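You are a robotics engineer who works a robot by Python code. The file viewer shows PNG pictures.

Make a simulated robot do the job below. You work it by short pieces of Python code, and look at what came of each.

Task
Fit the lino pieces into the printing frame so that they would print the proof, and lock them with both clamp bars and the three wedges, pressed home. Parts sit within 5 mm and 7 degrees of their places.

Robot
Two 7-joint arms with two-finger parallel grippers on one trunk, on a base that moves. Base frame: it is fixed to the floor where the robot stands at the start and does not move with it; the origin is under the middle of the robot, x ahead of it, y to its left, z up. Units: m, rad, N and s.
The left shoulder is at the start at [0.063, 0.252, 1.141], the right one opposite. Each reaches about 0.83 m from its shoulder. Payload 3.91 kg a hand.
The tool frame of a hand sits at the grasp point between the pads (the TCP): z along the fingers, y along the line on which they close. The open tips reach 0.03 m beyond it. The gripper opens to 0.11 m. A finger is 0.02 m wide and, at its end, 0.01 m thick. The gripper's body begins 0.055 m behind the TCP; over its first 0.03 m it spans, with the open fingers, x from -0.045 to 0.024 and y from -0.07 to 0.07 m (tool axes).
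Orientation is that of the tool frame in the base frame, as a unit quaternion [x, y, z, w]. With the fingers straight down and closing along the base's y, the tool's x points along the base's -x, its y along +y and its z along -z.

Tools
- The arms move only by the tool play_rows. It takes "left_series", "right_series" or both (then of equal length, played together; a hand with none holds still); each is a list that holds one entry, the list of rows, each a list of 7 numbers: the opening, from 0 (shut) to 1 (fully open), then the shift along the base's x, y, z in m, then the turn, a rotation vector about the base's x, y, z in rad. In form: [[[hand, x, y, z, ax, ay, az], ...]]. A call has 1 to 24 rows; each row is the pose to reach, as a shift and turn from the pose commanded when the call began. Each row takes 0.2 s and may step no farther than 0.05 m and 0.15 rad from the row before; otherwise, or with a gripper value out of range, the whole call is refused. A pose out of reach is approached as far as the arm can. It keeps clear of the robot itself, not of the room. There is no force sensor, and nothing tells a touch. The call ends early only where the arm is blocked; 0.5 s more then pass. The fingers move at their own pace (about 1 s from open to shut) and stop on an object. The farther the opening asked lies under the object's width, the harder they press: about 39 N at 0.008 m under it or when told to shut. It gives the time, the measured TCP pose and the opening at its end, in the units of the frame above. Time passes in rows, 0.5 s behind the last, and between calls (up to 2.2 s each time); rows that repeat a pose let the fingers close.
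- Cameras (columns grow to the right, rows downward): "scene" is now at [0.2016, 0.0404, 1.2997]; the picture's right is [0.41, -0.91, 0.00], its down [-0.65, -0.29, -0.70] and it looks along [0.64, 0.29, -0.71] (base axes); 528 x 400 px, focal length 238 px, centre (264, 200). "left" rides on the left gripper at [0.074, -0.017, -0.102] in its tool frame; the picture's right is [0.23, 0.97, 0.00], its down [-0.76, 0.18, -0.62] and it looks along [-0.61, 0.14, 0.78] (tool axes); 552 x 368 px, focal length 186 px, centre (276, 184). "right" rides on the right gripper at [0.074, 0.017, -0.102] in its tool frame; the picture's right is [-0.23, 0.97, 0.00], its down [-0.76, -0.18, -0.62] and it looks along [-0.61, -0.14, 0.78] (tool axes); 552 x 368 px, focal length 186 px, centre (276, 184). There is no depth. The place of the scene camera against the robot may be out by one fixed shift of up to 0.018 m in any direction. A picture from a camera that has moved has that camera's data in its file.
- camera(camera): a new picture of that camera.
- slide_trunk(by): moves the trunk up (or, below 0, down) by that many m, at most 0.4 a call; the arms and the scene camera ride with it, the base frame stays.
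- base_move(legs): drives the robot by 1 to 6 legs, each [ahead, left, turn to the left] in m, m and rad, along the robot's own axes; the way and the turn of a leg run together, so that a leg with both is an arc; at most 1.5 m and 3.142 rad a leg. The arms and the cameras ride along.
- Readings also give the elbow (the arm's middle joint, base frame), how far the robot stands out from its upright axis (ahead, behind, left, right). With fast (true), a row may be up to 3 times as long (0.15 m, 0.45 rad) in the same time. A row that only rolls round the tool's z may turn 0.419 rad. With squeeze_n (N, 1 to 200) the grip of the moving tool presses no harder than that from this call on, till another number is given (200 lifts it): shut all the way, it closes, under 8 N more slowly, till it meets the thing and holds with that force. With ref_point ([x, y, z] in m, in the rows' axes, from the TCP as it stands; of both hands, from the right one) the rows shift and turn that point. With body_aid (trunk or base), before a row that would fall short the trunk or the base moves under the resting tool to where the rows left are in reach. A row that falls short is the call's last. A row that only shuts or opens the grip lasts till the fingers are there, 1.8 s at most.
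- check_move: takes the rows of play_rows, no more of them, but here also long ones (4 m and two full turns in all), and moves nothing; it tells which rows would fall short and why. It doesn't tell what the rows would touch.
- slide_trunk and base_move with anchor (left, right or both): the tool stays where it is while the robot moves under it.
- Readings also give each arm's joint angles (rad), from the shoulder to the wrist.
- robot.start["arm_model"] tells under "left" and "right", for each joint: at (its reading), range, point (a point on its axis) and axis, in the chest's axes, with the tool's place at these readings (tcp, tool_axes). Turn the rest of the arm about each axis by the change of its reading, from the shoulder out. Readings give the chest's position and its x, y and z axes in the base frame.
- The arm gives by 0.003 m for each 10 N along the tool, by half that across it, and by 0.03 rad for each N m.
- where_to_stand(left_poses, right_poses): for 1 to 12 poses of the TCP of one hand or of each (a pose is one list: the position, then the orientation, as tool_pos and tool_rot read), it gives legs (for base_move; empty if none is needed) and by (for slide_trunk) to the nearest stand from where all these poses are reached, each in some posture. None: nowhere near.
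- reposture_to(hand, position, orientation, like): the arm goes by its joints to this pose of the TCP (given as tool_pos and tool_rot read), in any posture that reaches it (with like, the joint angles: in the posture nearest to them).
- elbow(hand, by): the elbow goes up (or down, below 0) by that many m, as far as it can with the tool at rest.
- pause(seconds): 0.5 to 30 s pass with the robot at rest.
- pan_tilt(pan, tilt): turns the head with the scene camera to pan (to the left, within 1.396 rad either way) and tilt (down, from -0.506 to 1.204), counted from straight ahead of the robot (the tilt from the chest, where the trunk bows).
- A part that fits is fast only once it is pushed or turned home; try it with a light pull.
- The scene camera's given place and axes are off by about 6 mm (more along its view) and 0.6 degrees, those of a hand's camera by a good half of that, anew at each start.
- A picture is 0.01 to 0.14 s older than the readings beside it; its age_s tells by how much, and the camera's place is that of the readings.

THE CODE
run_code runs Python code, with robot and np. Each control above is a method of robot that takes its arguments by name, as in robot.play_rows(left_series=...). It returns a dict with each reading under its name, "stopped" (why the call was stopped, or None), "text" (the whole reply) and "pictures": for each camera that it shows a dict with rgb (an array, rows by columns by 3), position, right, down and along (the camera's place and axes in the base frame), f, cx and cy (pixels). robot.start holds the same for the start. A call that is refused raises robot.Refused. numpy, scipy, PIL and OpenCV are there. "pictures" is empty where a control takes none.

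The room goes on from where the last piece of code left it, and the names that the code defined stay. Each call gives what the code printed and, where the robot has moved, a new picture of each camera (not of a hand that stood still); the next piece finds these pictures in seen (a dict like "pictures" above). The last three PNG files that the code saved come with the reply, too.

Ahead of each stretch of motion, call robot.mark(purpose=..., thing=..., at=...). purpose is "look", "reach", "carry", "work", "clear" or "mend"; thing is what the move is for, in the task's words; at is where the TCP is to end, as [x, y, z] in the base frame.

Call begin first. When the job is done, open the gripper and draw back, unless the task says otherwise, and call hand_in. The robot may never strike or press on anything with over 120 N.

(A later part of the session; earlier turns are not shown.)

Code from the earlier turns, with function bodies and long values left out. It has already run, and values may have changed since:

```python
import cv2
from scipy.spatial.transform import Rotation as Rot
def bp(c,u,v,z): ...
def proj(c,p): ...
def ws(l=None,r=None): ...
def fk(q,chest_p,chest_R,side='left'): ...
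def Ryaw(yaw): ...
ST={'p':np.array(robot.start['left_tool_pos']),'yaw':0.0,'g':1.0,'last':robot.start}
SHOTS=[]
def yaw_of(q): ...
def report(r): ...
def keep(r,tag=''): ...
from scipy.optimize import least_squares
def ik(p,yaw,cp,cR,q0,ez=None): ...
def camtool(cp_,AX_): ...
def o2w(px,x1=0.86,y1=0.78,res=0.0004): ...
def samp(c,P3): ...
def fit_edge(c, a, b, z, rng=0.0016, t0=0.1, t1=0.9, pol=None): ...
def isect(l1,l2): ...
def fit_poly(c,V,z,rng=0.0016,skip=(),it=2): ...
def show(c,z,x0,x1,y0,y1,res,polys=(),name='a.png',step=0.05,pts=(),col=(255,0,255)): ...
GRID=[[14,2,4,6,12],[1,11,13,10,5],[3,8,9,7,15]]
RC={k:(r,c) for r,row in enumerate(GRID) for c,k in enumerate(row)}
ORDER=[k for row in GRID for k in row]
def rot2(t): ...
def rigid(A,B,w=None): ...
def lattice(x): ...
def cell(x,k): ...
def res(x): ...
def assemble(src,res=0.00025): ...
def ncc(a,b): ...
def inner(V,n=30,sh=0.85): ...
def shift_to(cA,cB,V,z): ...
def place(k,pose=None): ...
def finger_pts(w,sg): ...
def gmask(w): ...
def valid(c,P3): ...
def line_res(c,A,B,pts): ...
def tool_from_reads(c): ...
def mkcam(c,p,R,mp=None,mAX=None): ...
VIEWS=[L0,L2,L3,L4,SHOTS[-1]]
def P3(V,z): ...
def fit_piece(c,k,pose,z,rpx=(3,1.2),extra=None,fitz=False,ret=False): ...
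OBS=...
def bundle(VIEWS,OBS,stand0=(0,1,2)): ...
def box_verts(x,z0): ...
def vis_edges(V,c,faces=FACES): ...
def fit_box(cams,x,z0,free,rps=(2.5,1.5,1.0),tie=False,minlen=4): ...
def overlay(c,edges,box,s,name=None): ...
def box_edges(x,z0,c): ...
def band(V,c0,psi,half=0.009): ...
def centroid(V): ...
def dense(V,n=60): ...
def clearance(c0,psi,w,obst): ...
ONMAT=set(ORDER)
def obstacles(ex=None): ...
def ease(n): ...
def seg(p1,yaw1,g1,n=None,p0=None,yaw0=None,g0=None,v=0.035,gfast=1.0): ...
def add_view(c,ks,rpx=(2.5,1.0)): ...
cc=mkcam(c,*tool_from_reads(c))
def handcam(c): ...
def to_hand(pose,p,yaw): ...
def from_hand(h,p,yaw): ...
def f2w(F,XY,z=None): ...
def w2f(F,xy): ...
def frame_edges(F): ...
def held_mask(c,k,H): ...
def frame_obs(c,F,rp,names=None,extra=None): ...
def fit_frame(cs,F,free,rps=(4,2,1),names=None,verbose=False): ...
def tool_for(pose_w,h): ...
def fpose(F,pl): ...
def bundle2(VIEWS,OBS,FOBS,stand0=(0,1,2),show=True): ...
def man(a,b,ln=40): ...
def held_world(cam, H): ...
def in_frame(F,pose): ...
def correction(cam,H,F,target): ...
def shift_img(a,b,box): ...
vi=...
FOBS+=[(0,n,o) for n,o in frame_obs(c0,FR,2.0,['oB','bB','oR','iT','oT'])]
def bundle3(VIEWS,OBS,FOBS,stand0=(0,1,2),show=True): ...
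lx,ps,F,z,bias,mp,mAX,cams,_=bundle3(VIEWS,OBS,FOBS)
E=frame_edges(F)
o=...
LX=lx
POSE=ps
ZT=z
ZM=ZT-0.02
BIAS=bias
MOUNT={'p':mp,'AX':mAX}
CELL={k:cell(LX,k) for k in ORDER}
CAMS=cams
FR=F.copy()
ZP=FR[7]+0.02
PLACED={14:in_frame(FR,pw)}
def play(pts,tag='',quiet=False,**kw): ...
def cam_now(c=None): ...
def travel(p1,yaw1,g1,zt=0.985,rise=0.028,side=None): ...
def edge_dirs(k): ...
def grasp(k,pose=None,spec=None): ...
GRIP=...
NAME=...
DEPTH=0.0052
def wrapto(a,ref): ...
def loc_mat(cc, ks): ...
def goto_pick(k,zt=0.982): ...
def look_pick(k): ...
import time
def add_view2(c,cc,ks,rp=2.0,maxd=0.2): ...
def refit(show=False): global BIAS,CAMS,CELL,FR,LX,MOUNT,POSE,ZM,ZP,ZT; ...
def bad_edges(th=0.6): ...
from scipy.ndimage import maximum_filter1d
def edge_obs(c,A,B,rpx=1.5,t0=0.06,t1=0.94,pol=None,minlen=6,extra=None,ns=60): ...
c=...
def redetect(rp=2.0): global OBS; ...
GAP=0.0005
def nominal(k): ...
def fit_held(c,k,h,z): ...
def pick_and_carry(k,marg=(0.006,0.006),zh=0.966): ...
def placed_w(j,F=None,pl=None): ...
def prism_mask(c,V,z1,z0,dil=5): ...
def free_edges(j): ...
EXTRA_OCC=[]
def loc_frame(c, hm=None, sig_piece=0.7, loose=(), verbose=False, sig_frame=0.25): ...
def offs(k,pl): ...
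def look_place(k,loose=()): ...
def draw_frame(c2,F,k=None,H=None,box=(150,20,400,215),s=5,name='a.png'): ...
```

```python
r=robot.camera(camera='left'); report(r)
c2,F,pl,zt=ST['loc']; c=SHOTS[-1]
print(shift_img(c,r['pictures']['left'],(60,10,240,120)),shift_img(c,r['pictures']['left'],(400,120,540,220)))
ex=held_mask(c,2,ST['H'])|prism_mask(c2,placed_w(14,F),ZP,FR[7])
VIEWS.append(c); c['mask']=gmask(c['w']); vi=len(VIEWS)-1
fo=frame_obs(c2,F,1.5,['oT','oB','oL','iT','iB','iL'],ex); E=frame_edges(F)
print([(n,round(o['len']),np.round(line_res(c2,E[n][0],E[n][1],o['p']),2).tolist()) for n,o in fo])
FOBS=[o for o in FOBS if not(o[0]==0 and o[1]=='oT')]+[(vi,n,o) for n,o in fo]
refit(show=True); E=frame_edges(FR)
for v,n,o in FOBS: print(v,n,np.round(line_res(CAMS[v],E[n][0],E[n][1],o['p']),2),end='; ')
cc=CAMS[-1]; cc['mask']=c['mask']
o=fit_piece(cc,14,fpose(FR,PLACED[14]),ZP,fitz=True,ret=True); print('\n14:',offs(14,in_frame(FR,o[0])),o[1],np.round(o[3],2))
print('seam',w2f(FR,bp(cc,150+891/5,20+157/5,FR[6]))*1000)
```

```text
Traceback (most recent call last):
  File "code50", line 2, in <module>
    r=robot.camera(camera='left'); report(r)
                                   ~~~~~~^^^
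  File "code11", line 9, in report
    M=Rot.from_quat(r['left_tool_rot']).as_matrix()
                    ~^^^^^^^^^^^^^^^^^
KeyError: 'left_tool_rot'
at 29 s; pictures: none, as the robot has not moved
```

```python
print(r['text'])
c2,F,pl,zt=ST['loc']; c=SHOTS[-1]
print(c['position'],r['pictures']['left']['position'],c['age_s'])
print(shift_img(c,r['pictures']['left'],(60,10,240,120)),shift_img(c,r['pictures']['left'],(400,120,540,220)))
ex=held_mask(c,2,ST['H'])|prism_mask(c2,placed_w(14,F),ZP,FR[7])
VIEWS.append(c); c['mask']=gmask(c['w']); vi=len(VIEWS)-1
fo=frame_obs(c2,F,1.5,['oT','oB','oL','iT','iB','iL'],ex); E=frame_edges(F)
print([(n,round(o['len']),np.round(line_res(c2,E[n][0],E[n][1],o['p']),2).tolist()) for n,o in fo])
FOBS=[o for o in FOBS if not(o[0]==0 and o[1]=='oT')]+[(vi,n,o) for n,o in fo]
refit(show=True); E=frame_edges(FR)
for v,n,o in FOBS: print(v,n,np.round(line_res(CAMS[v],E[n][0],E[n][1],o['p']),2),end='; ')
cc=CAMS[-1]; cc['mask']=c['mask']
o=fit_piece(cc,14,fpose(FR,PLACED[14]),ZP,fitz=True,ret=True); print('\n14:',offs(14,in_frame(FR,o[0])),o[1],np.round(o[3],2))
print('seam',w2f(FR,bp(cc,150+891/5,20+157/5,FR[6]))*1000)
```

```text
taken
[0.7629 0.183  1.0702] [0.7629 0.183  1.0702] 0.027
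[ 0. -0.] [ 0.01 -0.01]
[('oT', 126, [-0.25, -0.25]), ('oB', 197, [0.35, -0.05]), ('oL', 148, [0.45, 0.1]), ('iT', 39, [0.5, 0.05]), ('iB', 174, [-0.55, -0.85]), ('iL', 211, [-0.05, -0.35])]
z,bias,mount,base [ 0.11  0.18  0.88  1.13 -0.59 -1.68  3.33  3.41 -0.14 -0.81 -0.39] sd [0.52 0.04 0.31 0.26 0.5  0.71 0.88 1.41 0.78 0.86 1.04] frame sd [0.45 0.42 0.3  0.74 0.45 0.09 0.63 0.62 1.13 1.69]
[[-0.11 -0.75 -0.33 -0.07  0.54 -0.31]
 [-0.03  0.84  0.02  0.32  0.06  1.05]
 [ 0.11 -0.21  0.28  0.01 -0.02 -0.67]
 [-0.75 -0.52 -0.4   0.32  0.64 -0.61]
 [ 0.04 -0.3  -0.5  -1.28  0.64 -0.18]
 [ 0.12  0.16  0.09  0.76 -0.27  0.2 ]
 [ 0.22  0.13 -0.06 -0.11 -0.08 -0.01]
 [ 0.13 -0.6   0.17  1.43 -0.99  0.66]
 [ 0.57 -0.72  0.08 -0.5   0.33 -0.14]
 [-0.62  0.58  0.3   0.25  0.03  0.15]
 [-0.64  0.15  0.23  0.1   0.09  0.53]
 [ 0.95  0.45  0.29  0.08  1.11 -0.1 ]
 [ 0.02  0.91 -0.23  0.2  -0.36 -0.34]]
lattice change 0.11 [226.5 147.5  21.7  21.7] 0.9089 [0.8029 0.1925 0.2604 0.2542 0.1743 0.0134 0.9004 0.8893 0.8806 0.0224] 42s
7 oT [-0.11 -0.01]; 7 oR [0.06 0.05]; 7 oB [-0.02  0.1 ]; 7 oL [-0.02  0.14]; 7 iT [0.15 0.18]; 7 iR [-0.2  -0.37]; 7 iB [-0.06 -0.06]; 7 iL [ 0.07 -0.03]; 7 iC [ 0.03 -0.03]; 8 oT [-0.14 -0.19]; 8 oL [0.04 0.01]; 8 iT [0.23 0.42]; 8 iL [ 0.02 -0.04]; 8 iR [ 0.63 -0.53]; 8 fR [-0.21  0.23]; 8 fT [-0.24 -0.11]; 7 fR [ 0.53 -0.04]; 7 fT [-0.19 -0.06]; 9 oT [-0.13 -0.38]; 9 oL [ 0.08 -0.2 ]; 9 iT [0.2  0.33]; 9 iL [ 0.05 -0.1 ]; 10 oT [-0.19 -0.39]; 10 oL [ 0.06 -0.18]; 10 iT [0.17 0.42]; 10 iL [ 0.14 -0.12]; 0 oR [0.01 0.06]; 0 oB [0.06 0.16]; 0 bB [-0.07  0.07]; 0 iT [-0.19  0.23]; 12 oT [-0.3  -0.23]; 12 oB [0.46 0.31]; 12 oL [0.29 0.06]; 12 iT [0.52 0.1 ]; 12 iB [-0.38 -0.38]; 12 iL [-0.15 -0.33]; 
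14: dX -4.3 dY -2.3 rot -0.2 0.9109900164199703 [-0.2  -0.07  0.03  0.09 -0.04  0.05 -0.15  0.03  0.48 -0.09]
seam [-0.22981233 -0.61081774]
at 29 s; pictures: none, as the robot has not moved
```

```python
from matplotlib.path import Path as MPath
def pdist(A,B):
    a,b=dense(A,80),dense(B,80); d=np.sqrt(((a[:,None]-b[None])**2).sum(-1))
    ia=MPath(B).contains_points(a); ib=MPath(A).contains_points(b)
    if ia.any() or ib.any(): return -max(d.min(1)[ia].max() if ia.any() else 0,d.min(0)[ib].max() if ib.any() else 0)
    return d.min()
def gaps(k,pl):
    V=place(k,pl); out={'far':-V[:,0].max(),'left':-V[:,1].max()}
    for j in PLACED:
        if abs(RC[j][0]-RC[k][0])<=1 and abs(RC[j][1]-RC[k][1])<=1 and j!=k: out[j]=pdist(V,place(j,PLACED[j]))
    return out
def fmt(g): return {a:round(float(b)*1000,1) for a,b in g.items() if b<0.012}
def low_z(k):
    r,c=RC[k]; free=(GRIP[k][0]=='TB' and r==0) or (GRIP[k][0]=='LR' and c==0)
    return ZP-ST['H'][1]+0.0006 if free else ZP+0.03+0.0018
def lower(k,margin=0.003,z=None):
    t=nominal(k); best=None
    for mx in np.arange(0,0.0101,0.001):
        for my in np.arange(0,0.0101,0.001):
            if best is not None and mx*mx+my*my>=best[0]: continue
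            if min(gaps(k,(0,t[1]-[mx,my])).values())>=margin: best=(mx*mx+my*my,mx,my)
    pl=(0,t[1]-np.array(best[1:])); print('lower at',offs(k,pl),fmt(gaps(k,pl)))
    xy,yaw=tool_for(fpose(FR,pl),ST['H'][0]); yaw=wrapto(yaw,ST['yaw']); z=low_z(k) if z is None else z
    z0=ST['p'][2]; zc=ZP+0.02-ST['H'][1]+0.003
    play([[0,*xy,zc,yaw],[0,*xy,zc-0.005,yaw],[0,*xy,z+0.004,yaw],[0,*xy,z,yaw]],'low%d'%k)
    look_place(k); print('gaps',fmt(gaps(k,ST['loc'][2])))
PLACED[14]=in_frame(FR,o[0])
lower(2)
```

```text
Traceback (most recent call last):
  File "code52", line 2, in <module>
    from matplotlib.path import Path as MPath
ModuleNotFoundError: No module named 'matplotlib'
at 29 s; pictures: none, as the robot has not moved
```

```python
def sdist(pts,V):
    # signed distance of points to a convex clockwise polygon (negative inside)
    a=V;b=np.roll(V,-1,0);d=b-a;Ln=np.linalg.norm(d,axis=1);d=d/Ln[:,None]
    q=pts[:,None]-a[None]; t=np.clip((q*d).sum(-1),0,Ln); dist=np.linalg.norm(q-t[...,None]*d,axis=-1).min(1)
    s=q[...,1]*d[:,0]-q[...,0]*d[:,1]
    ins=(s<=0).all(1)|(s>=0).all(1)
    return np.where(ins,-dist,dist)
def pdist(A,B): return min(sdist(dense(A,12),B).min(),sdist(dense(B,12),A).min())
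def gaps(k,pl):
    V=place(k,pl); out={'far':-V[:,0].max(),'left':-V[:,1].max()}
    for j in PLACED:
        if abs(RC[j][0]-RC[k][0])<=1 and abs(RC[j][1]-RC[k][1])<=1 and j!=k: out[j]=pdist(V,place(j,PLACED[j]))
    return out
def fmt(g): return {a:round(float(b)*1000,1) for a,b in g.items() if b<0.012}
def low_z(k):
    r,c=RC[k]; free=(GRIP[k][0]=='TB' and r==0) or (GRIP[k][0]=='LR' and c==0)
    return ZP-ST['H'][1]+0.0008 if free else ZP+0.03+0.0018
def lower(k,margin=0.003,z=None):
    t=nominal(k); best=None
    for mx in np.arange(0,0.0101,0.001):
        for my in np.arange(0,0.0101,0.001):
            if best is not None and mx*mx+my*my>=best[0]: continue
            if min(gaps(k,(0,t[1]-[mx,my])).values())>=margin: best=(mx*mx+my*my,mx,my)
    pl=(0,t[1]-np.array(best[1:])); print('lower at',offs(k,pl),fmt(gaps(k,pl)))
    xy,yaw=tool_for(fpose(FR,pl),ST['H'][0]); yaw=wrapto(yaw,ST['yaw']); z=low_z(k) if z is None else z
    z0=ST['p'][2]; zc=ZP+0.02-ST['H'][1]+0.003
    play([[0,*xy,zc,yaw],[0,*xy,zc-0.005,yaw],[0,*xy,z+0.004,yaw],[0,*xy,z,yaw]],'low%d'%k)
    look_place(k); print('gaps',fmt(gaps(k,ST['loc'][2])))
PLACED[14]=in_frame(FR,o[0])
lower(2)
```

```text
lower at dX -3.5 dY -6.0 rot 0.0 {'far': 3.5, 14: 3.7}
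t 30.1 pos [0.7927, 0.116, 0.9351] err mm [-0.7  0.9  0. ] yaw -80.5 (cmd -80.6) tilt [-0.0011 -0.0043] w 0.0519 stopped None
   q [1.546, 0.436, -1.382, 1.501, 1.286, -1.593, -0.37] elbow [0.6114, 0.3673, 1.1277] chest [0.2928, -0.0001, 1.2224]
held: dyaw -0.57 [-0.1 -0.3] depth 5.0 [ 0.04 -0.1   0.14 -0.06 -0.02 -0.04 -0.1   0.18]
loc: corr [ 0.8  0.4  0.7  0.  -1.2  0. ] frame [-0.04 -0.02 -0.02] nobs ['oT', 'oB', 'oL', 'iT', 'iB', 'iL'] 3 rms 0.38 max 0.6
held at dX -3.2 dY -5.2 rot -0.5 top z 0.9109 | others: [(14, 'dX -4.7 dY -1.7 rot -0.4')]
gaps {'far': 3.0, 14: 3.7}
at 30 s; pictures: scene, left, a.png
```

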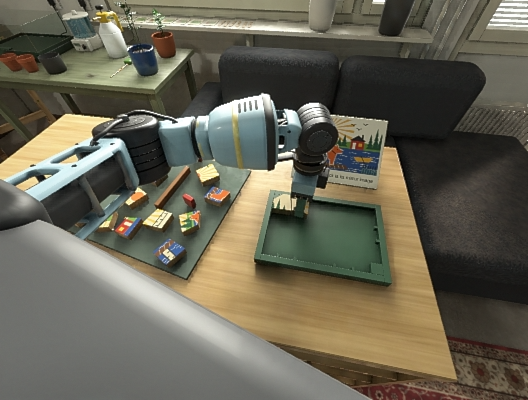

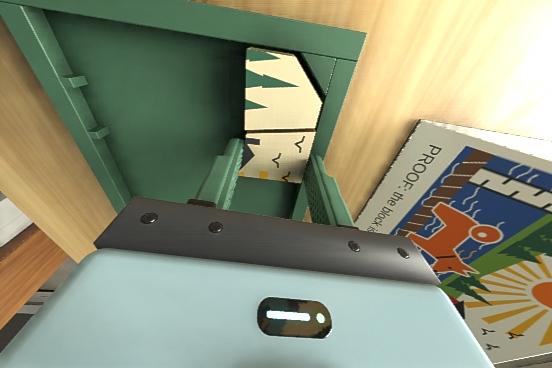

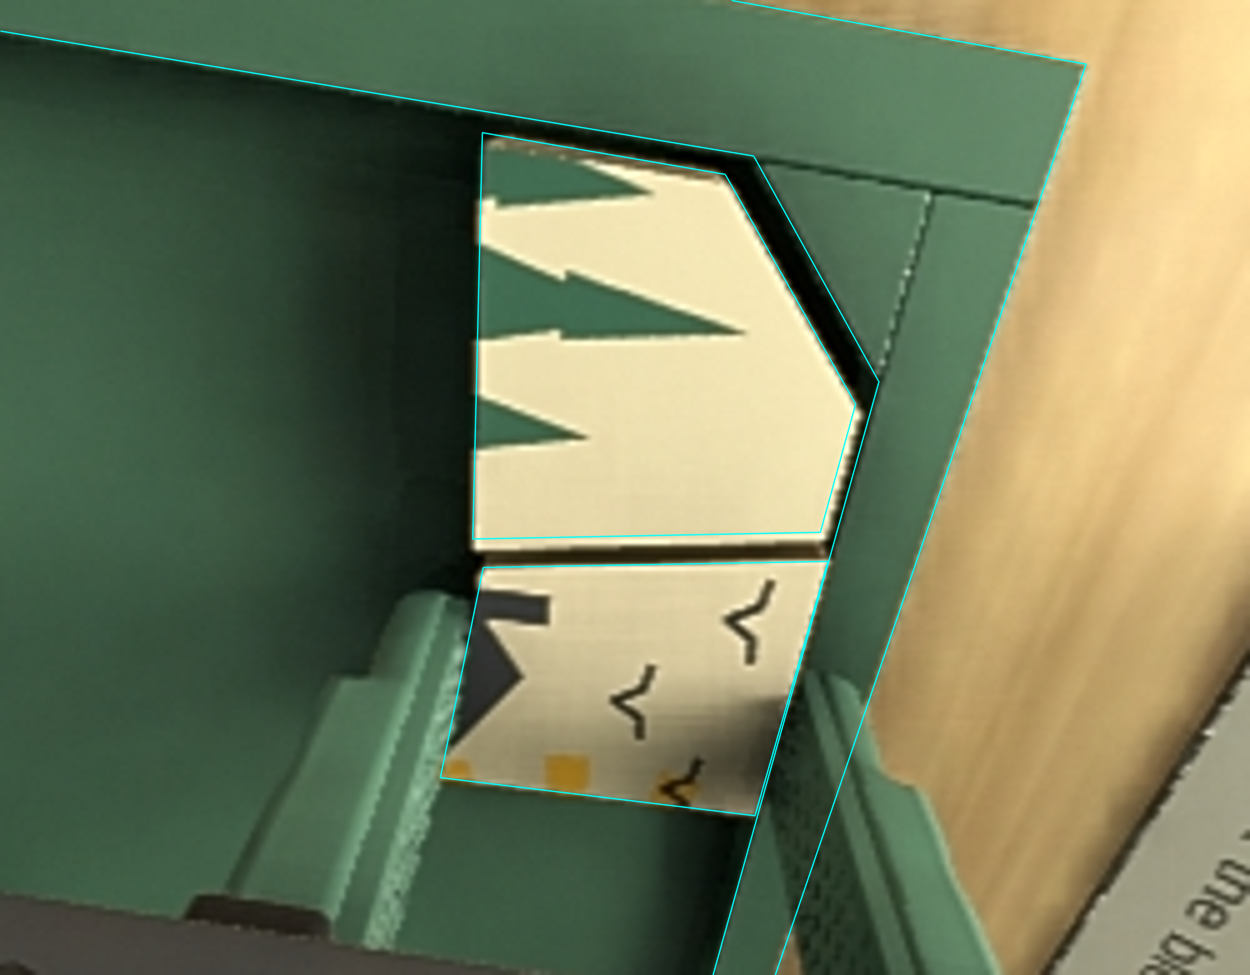

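```python
c2,F,pl,zt=ST['loc']; c=SHOTS[-1]; H=ST['H']
def held_top_mask(c,k,H,dil=3): return prism_mask(handcam(c),place(k,H[0]),H[1],H[1],dil)
o=fit_piece(c2,14,(F[2]-0.003,f2w(F,[-0.0043,-0.003])),ZP+0.001,rpx=(1.5,1.0,1.0),fitz=True,ret=True,extra=held_top_mask(c,2,H)); print(offs(14,in_frame(F,o[0])),o[1],np.round(o[3],2),[(i,round(e['sc'])) for i,e in o[2]])
V=P3(place(14,o[0]),o[1]); overlay(c2,[(V[i-1],V[i]) for i in range(5)],(225,30,345,150),9,'a.png')
for cc in (cam_now(SHOTS[-2]),CAMS[-2]):
    pass
for nm,cc in (('rel14',CAMS[10]),('over2',CAMS[12])):
    cc['mask']=gmask(cc['w']); o=fit_piece(cc,14,fpose(FR,(0,np.array([-0.0038,-0.0022]))),ZP,rpx=(2,1.0,1.0),fitz=True,ret=True); print(nm,offs(14,in_frame(FR,o[0])),o[1],np.round(o[3],2),[(i,round(e['sc'])) for i,e in o[2]])
for v in (3,4,5):
    cc=CAMS[v]; cc['mask']=gmask(cc['w']); o=fit_piece(cc,14,POSE[14],ZT,rpx=(1.5,1.0,1.0),fitz=True,ret=True); print(v,o[1],np.round(o[3],2),[(i,round(e['sc'])) for i,e in o[2]])
```

```text
dX -4.3 dY -2.5 rot 0.1 0.9107261651868368 [ 0.04  0.    0.13  0.06 -0.15 -0.1   0.15  0.04 -0.04 -0.14] [(0, 89), (1, 85), (2, 88), (3, 62), (4, 52)]
rel14 dX -4.0 dY -2.2 rot 0.0 0.9100160829124737 [-0.02 -0.11 -0.1   0.03 -0.05  0.12 -0.05 -0.03  0.18 -0.01] [(0, 51), (1, 47), (2, 73), (3, 61), (4, 32)]
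over2 dX -4.3 dY -2.3 rot -0.3 0.9109347185206451 [-0.1  -0.02  0.05  0.06 -0.07  0.03 -0.12  0.08  0.54 -0.27] [(0, 91), (1, 84), (2, 90), (3, 62), (4, 68)]
3 0.9115108356468545 [-0.43 -0.02 -0.06  0.01 -0.    0.11 -0.06 -0.1   0.63  0.07] [(0, 99), (1, 87), (2, 81), (3, 47), (4, 78)]
4 0.908989458723717 [ 0.08 -0.13  0.02 -0.06 -0.02  0.05 -0.05  0.02  0.02  0.05] [(0, 90), (1, 87), (2, 77), (3, 50), (4, 58)]
5 0.9087207927584713 [-0.12  0.01 -0.04 -0.11 -0.08  0.23  0.04 -0.21  0.1   0.08] [(0, 72), (1, 66), (2, 58), (3, 42), (4, 44)]
at 30 s; pictures: a.png
```

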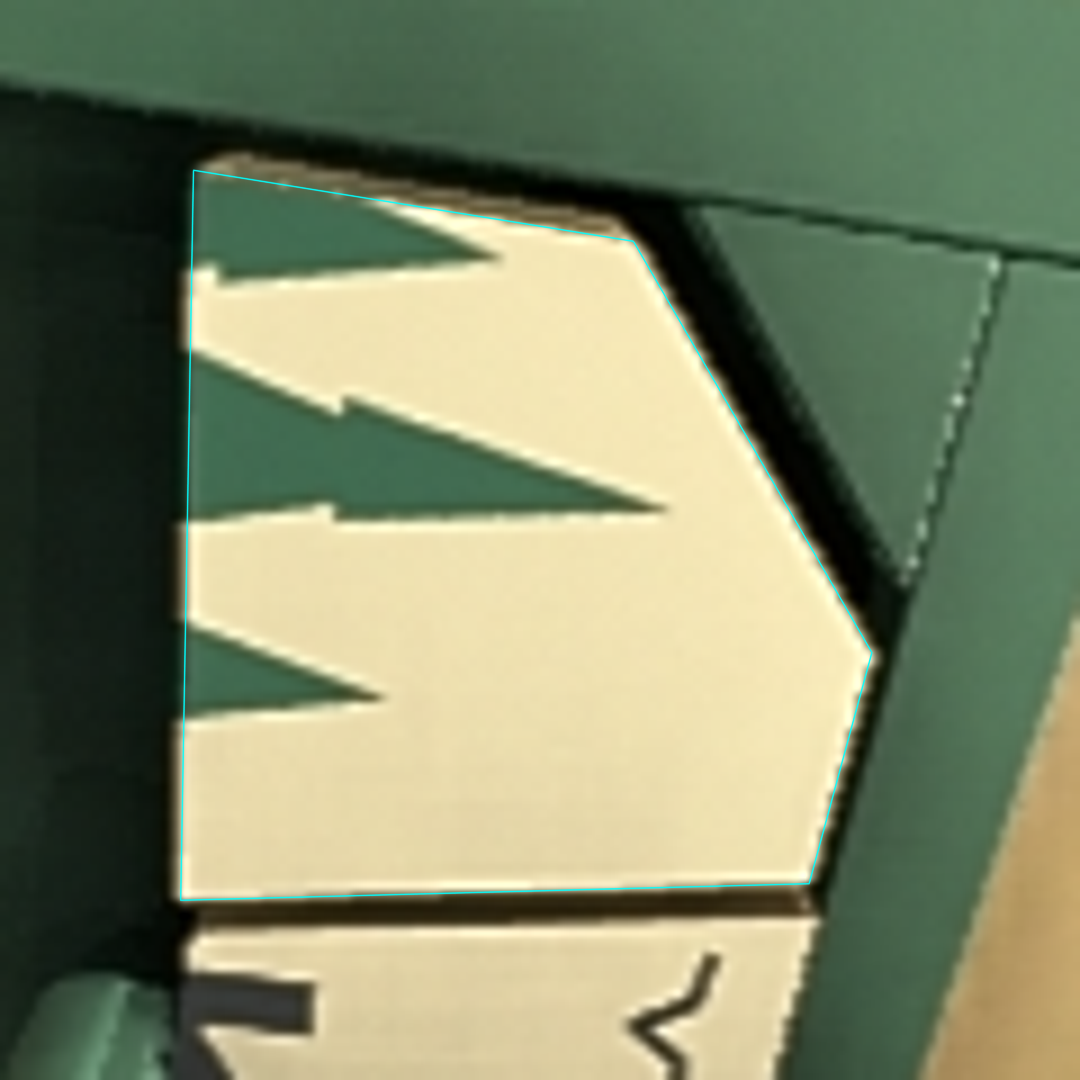

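```python
ZP=0.9102; PLACED[14]=in_frame(F,o[0])
def loc_frame(c,k=None,H=None,sig_piece=0.6,loose=(),verbose=False,sig_frame=0.25):
    cc=cam_now(c); p0,R0_=cc['TP'],cc['TR']; js=list(PLACED)
    hm=np.zeros((368,552),np.uint8); hp=hm.copy()
    if H is not None:
        hm=held_mask(c,k,H); hp=prism_mask(handcam(c),place(k,H[0]),H[1],min(H[1],max(H[1]-0.02,ZP-p0[2])),3)
    x=np.zeros(9+3*len(js)); cen={j:centroid(CELL[j]) for j in js}
    def un(x):
        c2=mkcam(cc,p0+x[:3]*1e-3,Rot.from_rotvec(x[3:6]*1e-3)*R0_); F=FR.copy(); F[:3]+=x[6:9]*[1e-3,1e-3,0.005]
        PL={}
        for i,j in enumerate(js):
            d=x[9+3*i:12+3*i]; t=PLACED[j][0]+d[0]*0.03; m=rot2(PLACED[j][0])@cen[j]+PLACED[j][1]+d[1:]*1e-3
            PL[j]=(t,m-rot2(t)@cen[j])
        return c2,F,PL
    sg=np.concatenate([[1.0]*3,[1.8]*3,[sig_frame]*3]+[[2.5 if j in loose else sig_piece]*3 for j in js])
    for it,rp in enumerate((4.0,2.0,1.3,1.0)):
        c2,F,PL=un(x); occ=np.zeros((368,552),np.uint8)
        for V,z1,z0 in EXTRA_OCC: occ|=prism_mask(c2,V,z1,z0)
        ex=occ|hm
        for j in js: ex|=prism_mask(c2,placed_w(j,F,PL[j]),ZP,FR[6],5 if it else 9)
        fo=[(n,o) for n,o in frame_obs(c2,F,rp,['oT','oR','oB','oL','iT','iR','iB','iL'],ex) if not o['edge'] and o['q']>0.45]
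        po=[]
        for j in js:
            if it==0: break
            V=P3(placed_w(j,F,PL[j]),ZP)
            for i in free_edges(j):
                o=edge_obs(c2,V[i],V[(i+1)%len(V)],(2.2 if j in loose else 1.5) if it==1 else rp,extra=occ|hp,minlen=10)
                if o and not o['edge'] and o['q']>0.45: po.append((j,i,o))
        def f(x):
            c2,F,PL=un(x); E=frame_edges(F); Vs={j:P3(placed_w(j,F,PL[j]),ZP) for j in set(j for j,i,o in po)}
            e=[(line_res(c2,E[n][0],E[n][1],o['p']))*min(1,o['len']/40)**.5*min(1,o['sc']/15)/0.4 for n,o in fo]
            e+=[(line_res(c2,Vs[j][i],Vs[j][(i+1)%len(Vs[j])],o['p'])-BIAS*min(1.3,o['sc']/55))*min(1,o['len']/30)**.5*min(1,o['sc']/25)/0.25 for j,i,o in po]
            return np.concatenate(e+[x/sg])
        s=least_squares(f,x,loss='soft_l1',f_scale=1.5); x=s.x
    c2,F,PL=un(x); n=2*len(fo); m=n+2*len(po); rm=lambda a:np.sqrt(np.mean(a**2)) if len(a) else 0
    print('loc: corr',np.round(x[:6],1),'frame',np.round(x[6:9],2),''.join(n_+' ' for n_,o in fo),'rms %.2f'%(rm(s.fun[:n])*0.4),'| piece edges',len(po),'rms %.2f'%(rm(s.fun[n:m])*0.25))
    return c2,F,PL,sorted(set(j for j,i,o in po))
def look_place(k,loose=()):
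    c=SHOTS[-1]; H,o=fit_held(c,k,*ST['H']); H0=ST['H']
    print('held: dyaw %.2f'%np.degrees(H[0][0]-H0[0][0]),np.round((place(k,H[0]).mean(0)-place(k,H0[0]).mean(0))*1000,1),'depth %.1f'%((0.03+H[1])*1000),np.round(o[3],2))
    ST['H']=H; c2,F,PL,seenj=loc_frame(c,k,H,loose=loose); PLACED.update(PL)
    pw,zt=held_world(c2,H); pl=in_frame(F,pw); ST['loc']=(c2,F,pl,zt)
    print('held at',offs(k,pl),'top z %.4f'%zt,'| others:',[(j,offs(j,PL[j])) for j in seenj])
    draw_frame(c2,F,k,H)
def seat(k,target=None,dz=0.0):
    c2,F,pl,zt=ST['loc']; t=nominal(k) if target is None else target
    d,dy,_=correction(c2,ST['H'],F,t); print('slide',np.round(d*1000,1),round(np.degrees(dy),2),'gaps there',fmt(gaps(k,t)))
    p=ST['p']+np.r_[d,dz]; yw=ST['yaw']+dy
    play([[0,*(ST['p']+(p-ST['p'])*0.6),yw],[0,*p,yw]],'seat%d'%k,quiet=True)
    look_place(k,loose=[j for j,g in gaps(k,t).items() if g<0.0003]); print('gaps',fmt(gaps(k,ST['loc'][2])))
def release(k):
    robot.mark(purpose="clear",thing=NAME[k],at=(ST['p']+[0,0,0.03]).tolist())
    w=SHOTS[-1]['w']; r=play([[(w+0.009)/0.11,*ST['p'],ST['yaw']]],'rel%d'%k,quiet=True)
    PLACED[k]=ST['loc'][2]; c2,F,PL,seenj=loc_frame(SHOTS[-1],loose=[k]); PLACED.update(PL); ST['loc']=(c2,F,None,None)
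    o=fit_piece(c2,k,fpose(F,PL[k]),ZP,rpx=(1.2,1.0),fitz=True,ret=True)
    print('released',[(j,offs(j,PL[j])) for j in seenj],'top z %.4f'%o[1],np.round(o[3],2),'gaps',fmt(gaps(k,PL[k])))
    draw_frame(c2,F,name='b.png')
look_place(2); seat(2); release(2)
```

```text
held: dyaw 0.07 [-0.  0.] depth 5.0 [ 0.09 -0.17  0.22 -0.1  -0.16  0.05 -0.12  0.21]
loc: corr [ 0.8  0.4  0.5 -0.1 -0.5  0.3] frame [-0.04 -0.02 -0.05] oT oB oL iT iB iL  rms 0.38 | piece edges 0 rms 0.00
held at dX -3.2 dY -5.2 rot -0.4 top z 0.9107 | others: []
slide [1.5 4.8] 0.4 gaps there {'far': 0.5}
held: dyaw 0.04 [-0.3  0.1] depth 5.5 [-0.37  0.37  0.22 -0.12 -0.11  0.03  0.15 -0.09]
loc: corr [-0.1  1.3  0.5  0.2 -0.2 -0.9] frame [ 0.01 -0.06  0.09] oT oB oL iT iB iL  rms 0.36 | piece edges 0 rms 0.00
held at dX 0.0 dY -0.9 rot -0.3 top z 0.9111 | others: []
gaps {'far': -0.2}
loc: corr [ 0.8  0.6  0.2  0.4 -0.1 -0.3] frame [-0.04 -0.03  0.01] oT oB oL iT iB iL  rms 0.34 | piece edges 3 rms 0.10
released [(2, 'dX -0.0 dY -1.1 rot -0.1')] top z 0.9101 [ 0.13 -0.03  0.05 -0.38  0.02  0.1  -1.21  0.12] gaps {'far': -0.0}
at 31 s; pictures: scene, left, a.png, b.png
```

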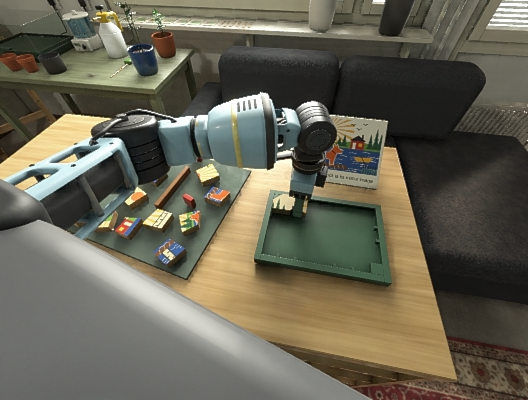

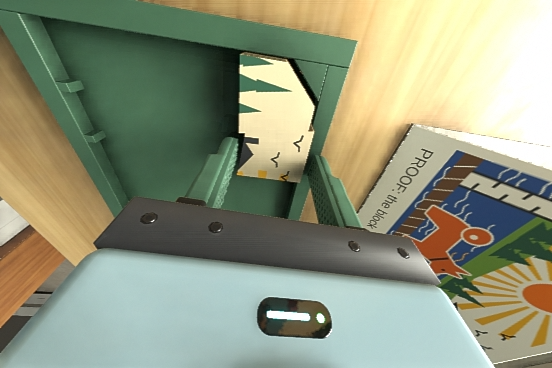

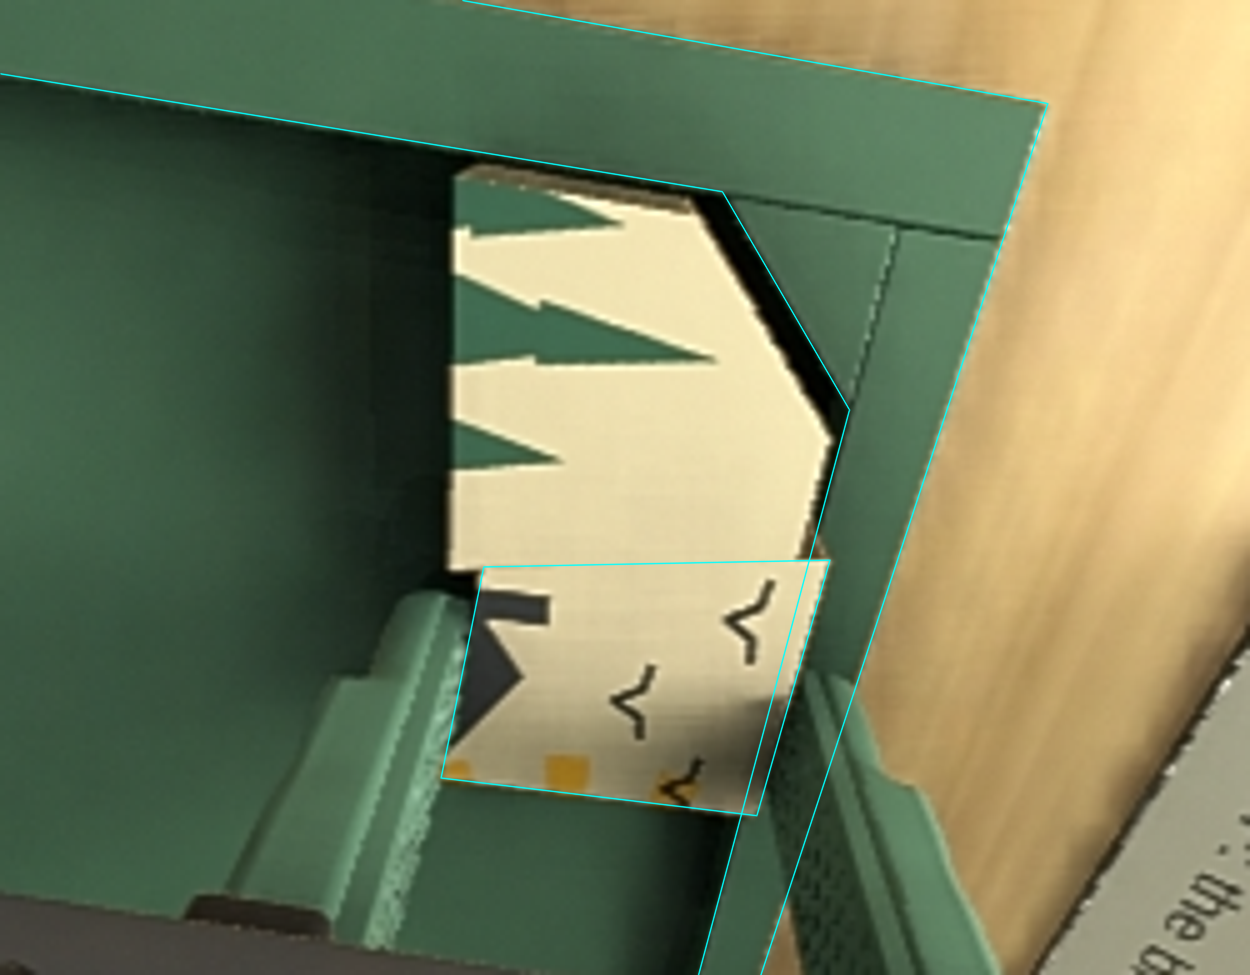

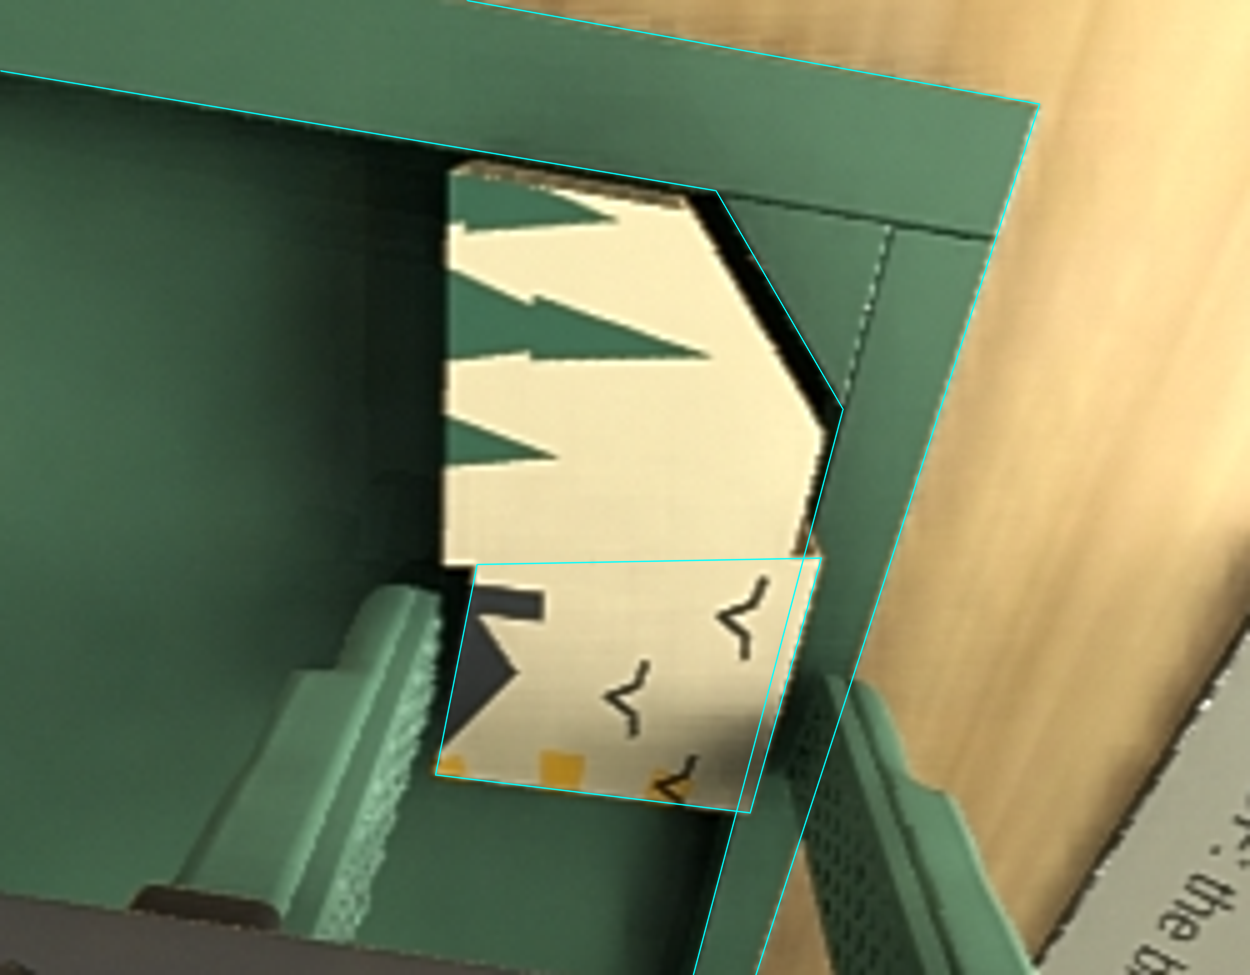

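```python
PLACED[14]=(0.0,np.array([-0.0043,-0.0018]))
c2,F,PL,sj=loc_frame(SHOTS[-1],loose=[14,2]); PLACED.update(PL); print([(j,offs(j,PL[j])) for j in sj],fmt(gaps(2,PL[2])))
draw_frame(c2,F,name='b.png')
goto_pick(4)
```

```text
loc: corr [ 0.9  0.6  0.1  0.2  0.4 -0.3] frame [-0.05 -0.03  0.01] oT oB oL iT iB iL  rms 0.33 | piece edges 7 rms 0.14
[(2, 'dX 0.0 dY -1.0 rot -0.2'), (14, 'dX -4.1 dY -1.8 rot -0.6')] {'far': -0.1, 14: -0.3}
t 33.9 pos [0.7828, 0.3895, 0.9608] err mm [-3.1 -1.   0.8] yaw -124.7 (cmd -124.8) tilt [ 0.0009 -0.0018] w 0.0607 stopped None
   q [1.566, 1.025, -1.342, 1.569, 1.419, -1.538, -1.648] elbow [0.5046, 0.5208, 1.1656] chest [0.293, 0.0008, 1.2228]
view corr [-0.5  0.4 -0.6 -0.7  2.6  0.9]
piece moved -0.43 [ 0.14 -0.18] [-0.45  0.04 -0.12  0.13  0.09 -0.35  0.05 -0.05]
clear [(26.8, 'SB'), (58.7, 7)] w 0.0501 corr [ 2.2 -0.6]
at 34 s; pictures: scene, left, b.png, a.png
```

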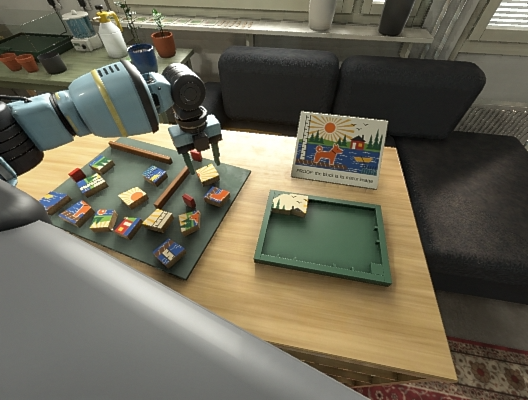

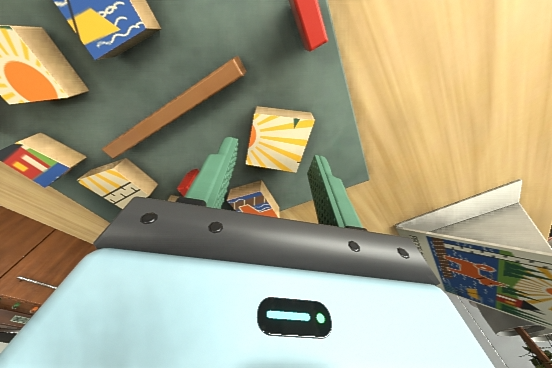

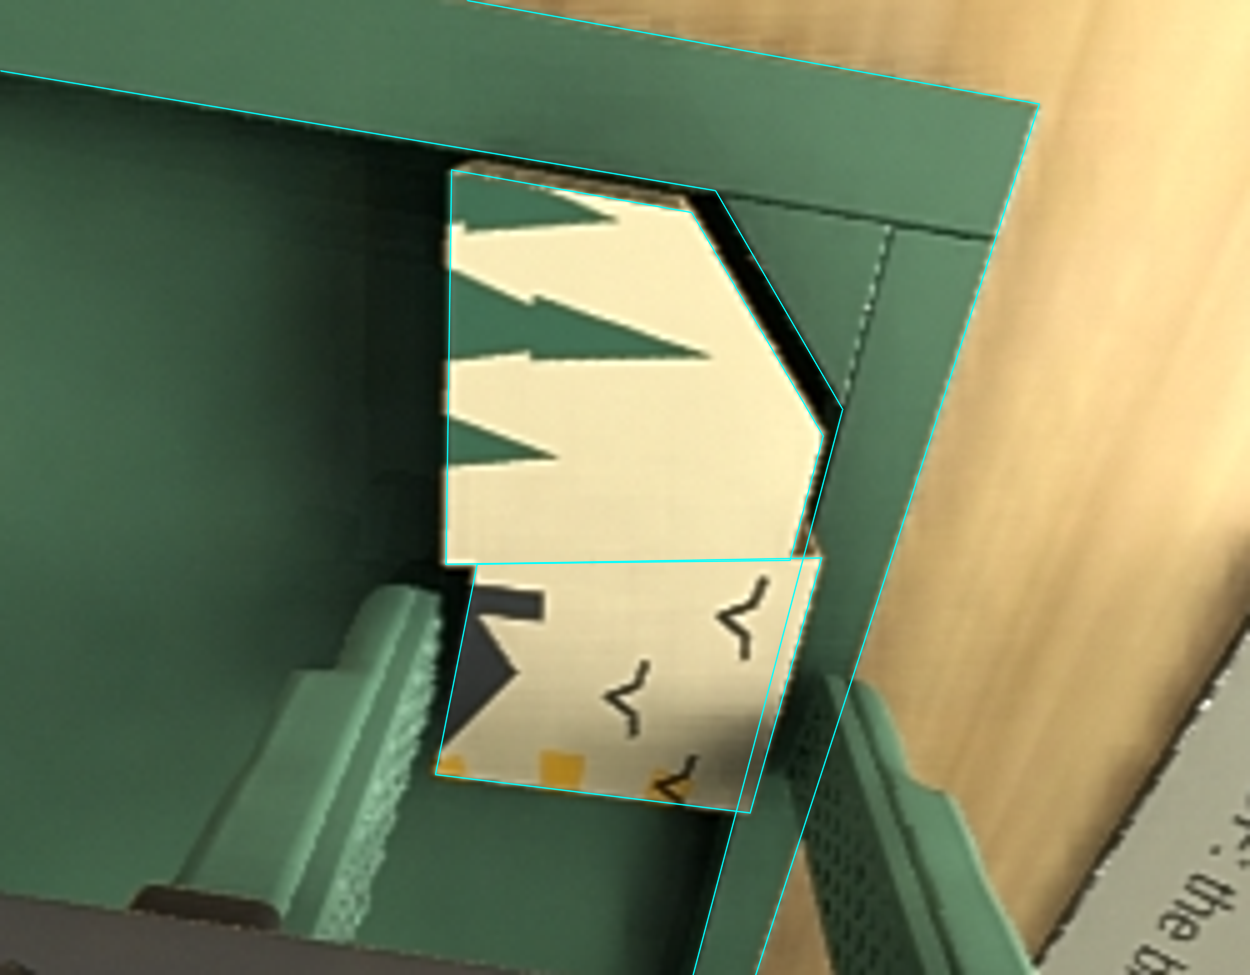

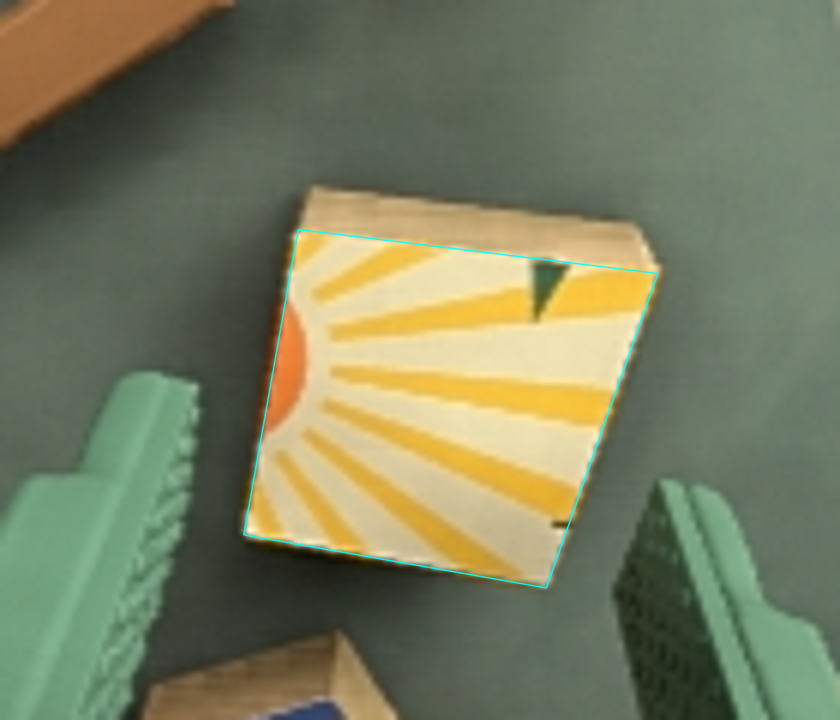

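```python
def pick_and_carry(k,marg=(0.006,0.006),zh=0.966,side=None):
    pk=ST['pick']; assert pk['k']==k; cc=pk['cc']
    p=np.r_[pk['g'],ZT+0.03-DEPTH]; yw=pk['psi']; go=ST['g']
    play([[go,p[0],p[1],p[2]+0.016,yw],[go,p[0],p[1],p[2]+0.005,yw],[go,*p,yw]],'at%d'%k,quiet=True)
    r=play([[0,*p,yw]],'closed%d'%k,quiet=True,squeeze_n=15)
    h0=to_hand(pk['pose'],np.r_[pk['g'],0],pk['psi'])
    H,o=fit_held(SHOTS[-1],k,h0,-0.025)
    print('closed w',r['left_grip_width'],'expected',round(pk['w'],4),'in hand: dyaw %.2f'%np.degrees(H[0][0]-h0[0]),np.round((place(k,H[0]).mean(0)-place(k,h0).mean(0))*1000,1),'depth %.1f'%((0.03+H[1])*1000),np.round(o[3],2))
    ST['H']=H
    if abs(r['left_grip_width']-pk['w'])>0.004 or not 0.0032<0.03+H[1]<0.008: raise RuntimeError('check grip')
    carry(k,marg,zh,side)
def carry(k,marg=(0.006,0.006),zh=0.966,side=None):
    ONMAT.discard(k); H=ST['H']
    t=nominal(k); xy,yaw=tool_for(fpose(FR,(0,t[1]-np.array(marg))),H[0]); yaw=wrapto(yaw,np.radians(-45))
    robot.mark(purpose="carry",thing=NAME[k],at=[*map(float,tool_for(fpose(FR,t),H[0])[0]),0.938])
    play(travel([*xy,zh],yaw,0,zt=0.985,rise=0.032,side=side),'over%d'%k)
    return look_place(k)
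pick_and_carry(4)
```

```text
closed w 0.0491 expected 0.0501 in hand: dyaw -0.42 [ 1.2 -0. ] depth 4.3 [-0.36  0.26 -0.26  0.22  0.24 -0.3   0.1  -0.1 ]
t 40.6 pos [0.8021, 0.0701, 0.9641] err mm [ 1.4 -0.2 -1.9] yaw 13.8 (cmd 13.9) tilt [-0.002  -0.0002] w 0.0491 stopped None
   q [1.543, 0.295, -1.276, 1.407, 1.234, -1.707, 1.283] elbow [0.6213, 0.3188, 1.1201] chest [0.292, -0.0009, 1.2228]
held: dyaw -0.04 [ 0.3 -0.2] depth 3.8 [-0.42  0.21  0.2  -0.09 -0.36  0.25  0.52 -0.62]
loc: corr [ 0.6  0.5  0.4  0.9 -0.4 -0.4] frame [-0.03 -0.03  0.02] oT oR oL iT iR iL  rms 0.20 | piece edges 4 rms 0.23
held at dX -4.8 dY -7.4 rot -0.3 top z 0.9387 | others: [(2, 'dX -0.2 dY -1.0 rot -0.1'), (14, 'dX -4.1 dY -1.1 rot -0.5')]
at 41 s; pictures: scene, left, a.png
```

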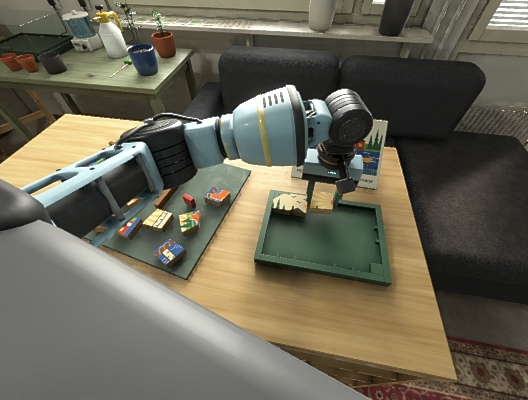

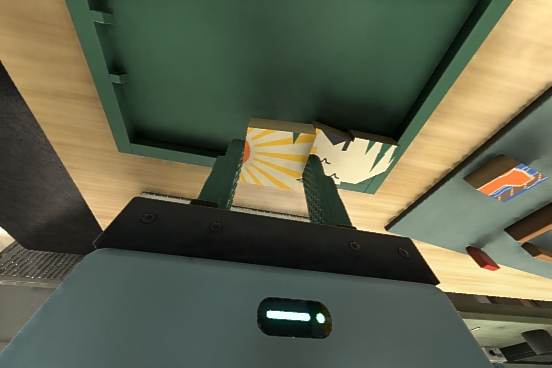

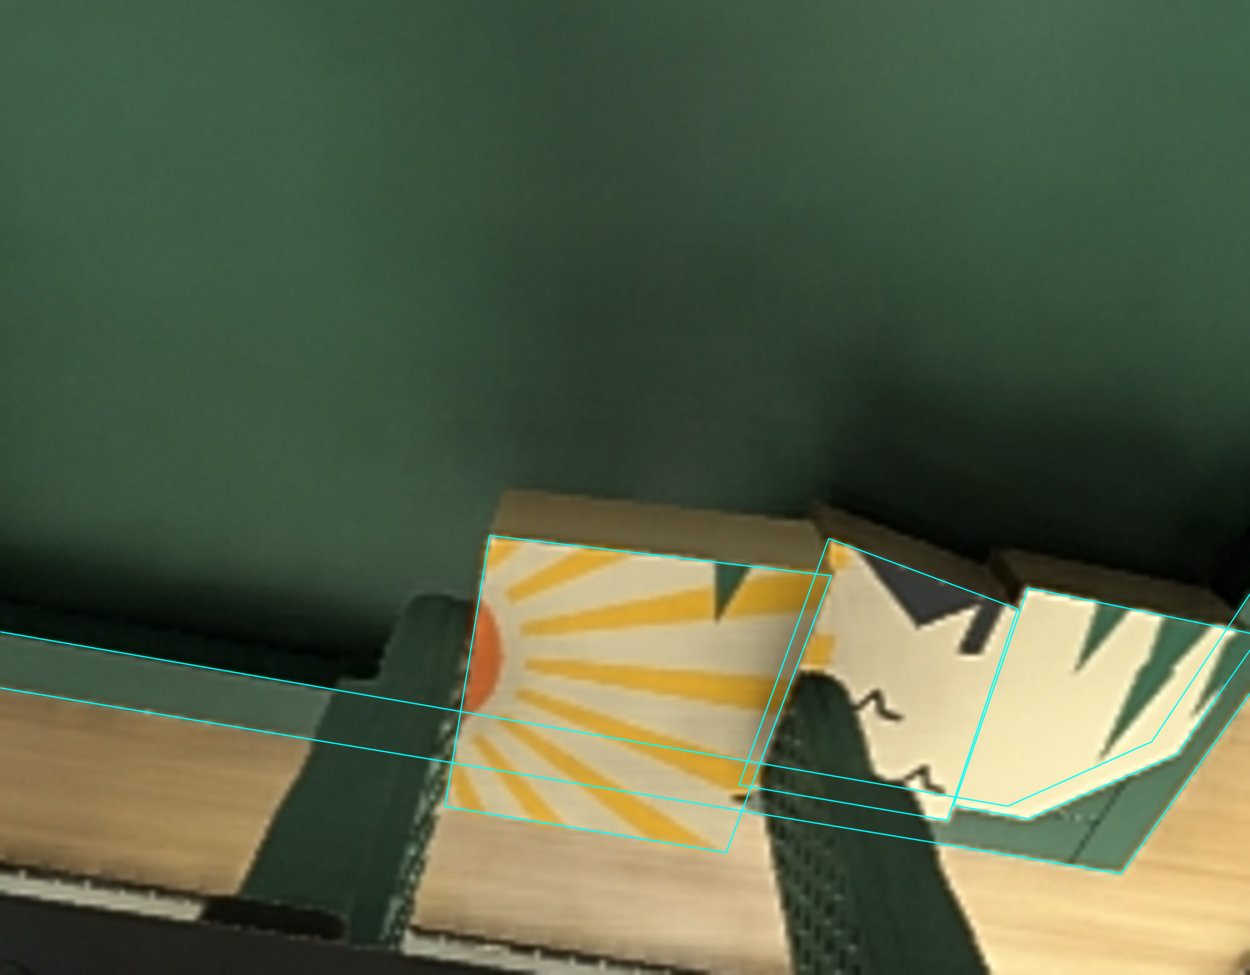

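```python
lower(4)
```

```text
lower at dX -3.5 dY -4.5 rot 0.0 {'far': 3.5, 2: 3.5}
t 41.7 pos [0.8029, 0.0736, 0.9416] err mm [ 0.4 -0.6 -0.4] yaw 14.1 (cmd 14.0) tilt [-0.0017 -0.0022] w 0.0491 stopped None
   q [1.525, 0.302, -1.311, 1.395, 1.223, -1.66, 1.283] elbow [0.62, 0.3245, 1.1183] chest [0.2924, 0.0007, 1.2223]
held: dyaw 0.33 [-0.3  0.2] depth 4.3 [-0.26 -0.04  0.06  0.13 -0.18 -0.    0.32 -0.06]
loc: corr [-0.3  0.3  0.6  1.4 -0.1  0.1] frame [ 0.02 -0.02  0.  ] oT oR oL iT iR iL  rms 0.23 | piece edges 4 rms 0.17
held at dX -4.1 dY -4.6 rot 0.4 top z 0.9167 | others: [(2, 'dX -0.3 dY -0.9 rot 0.4'), (14, 'dX -4.1 dY -0.9 rot -0.4')]
gaps {'far': 3.9, 2: 3.6}
at 42 s; pictures: scene, left, a.png
```

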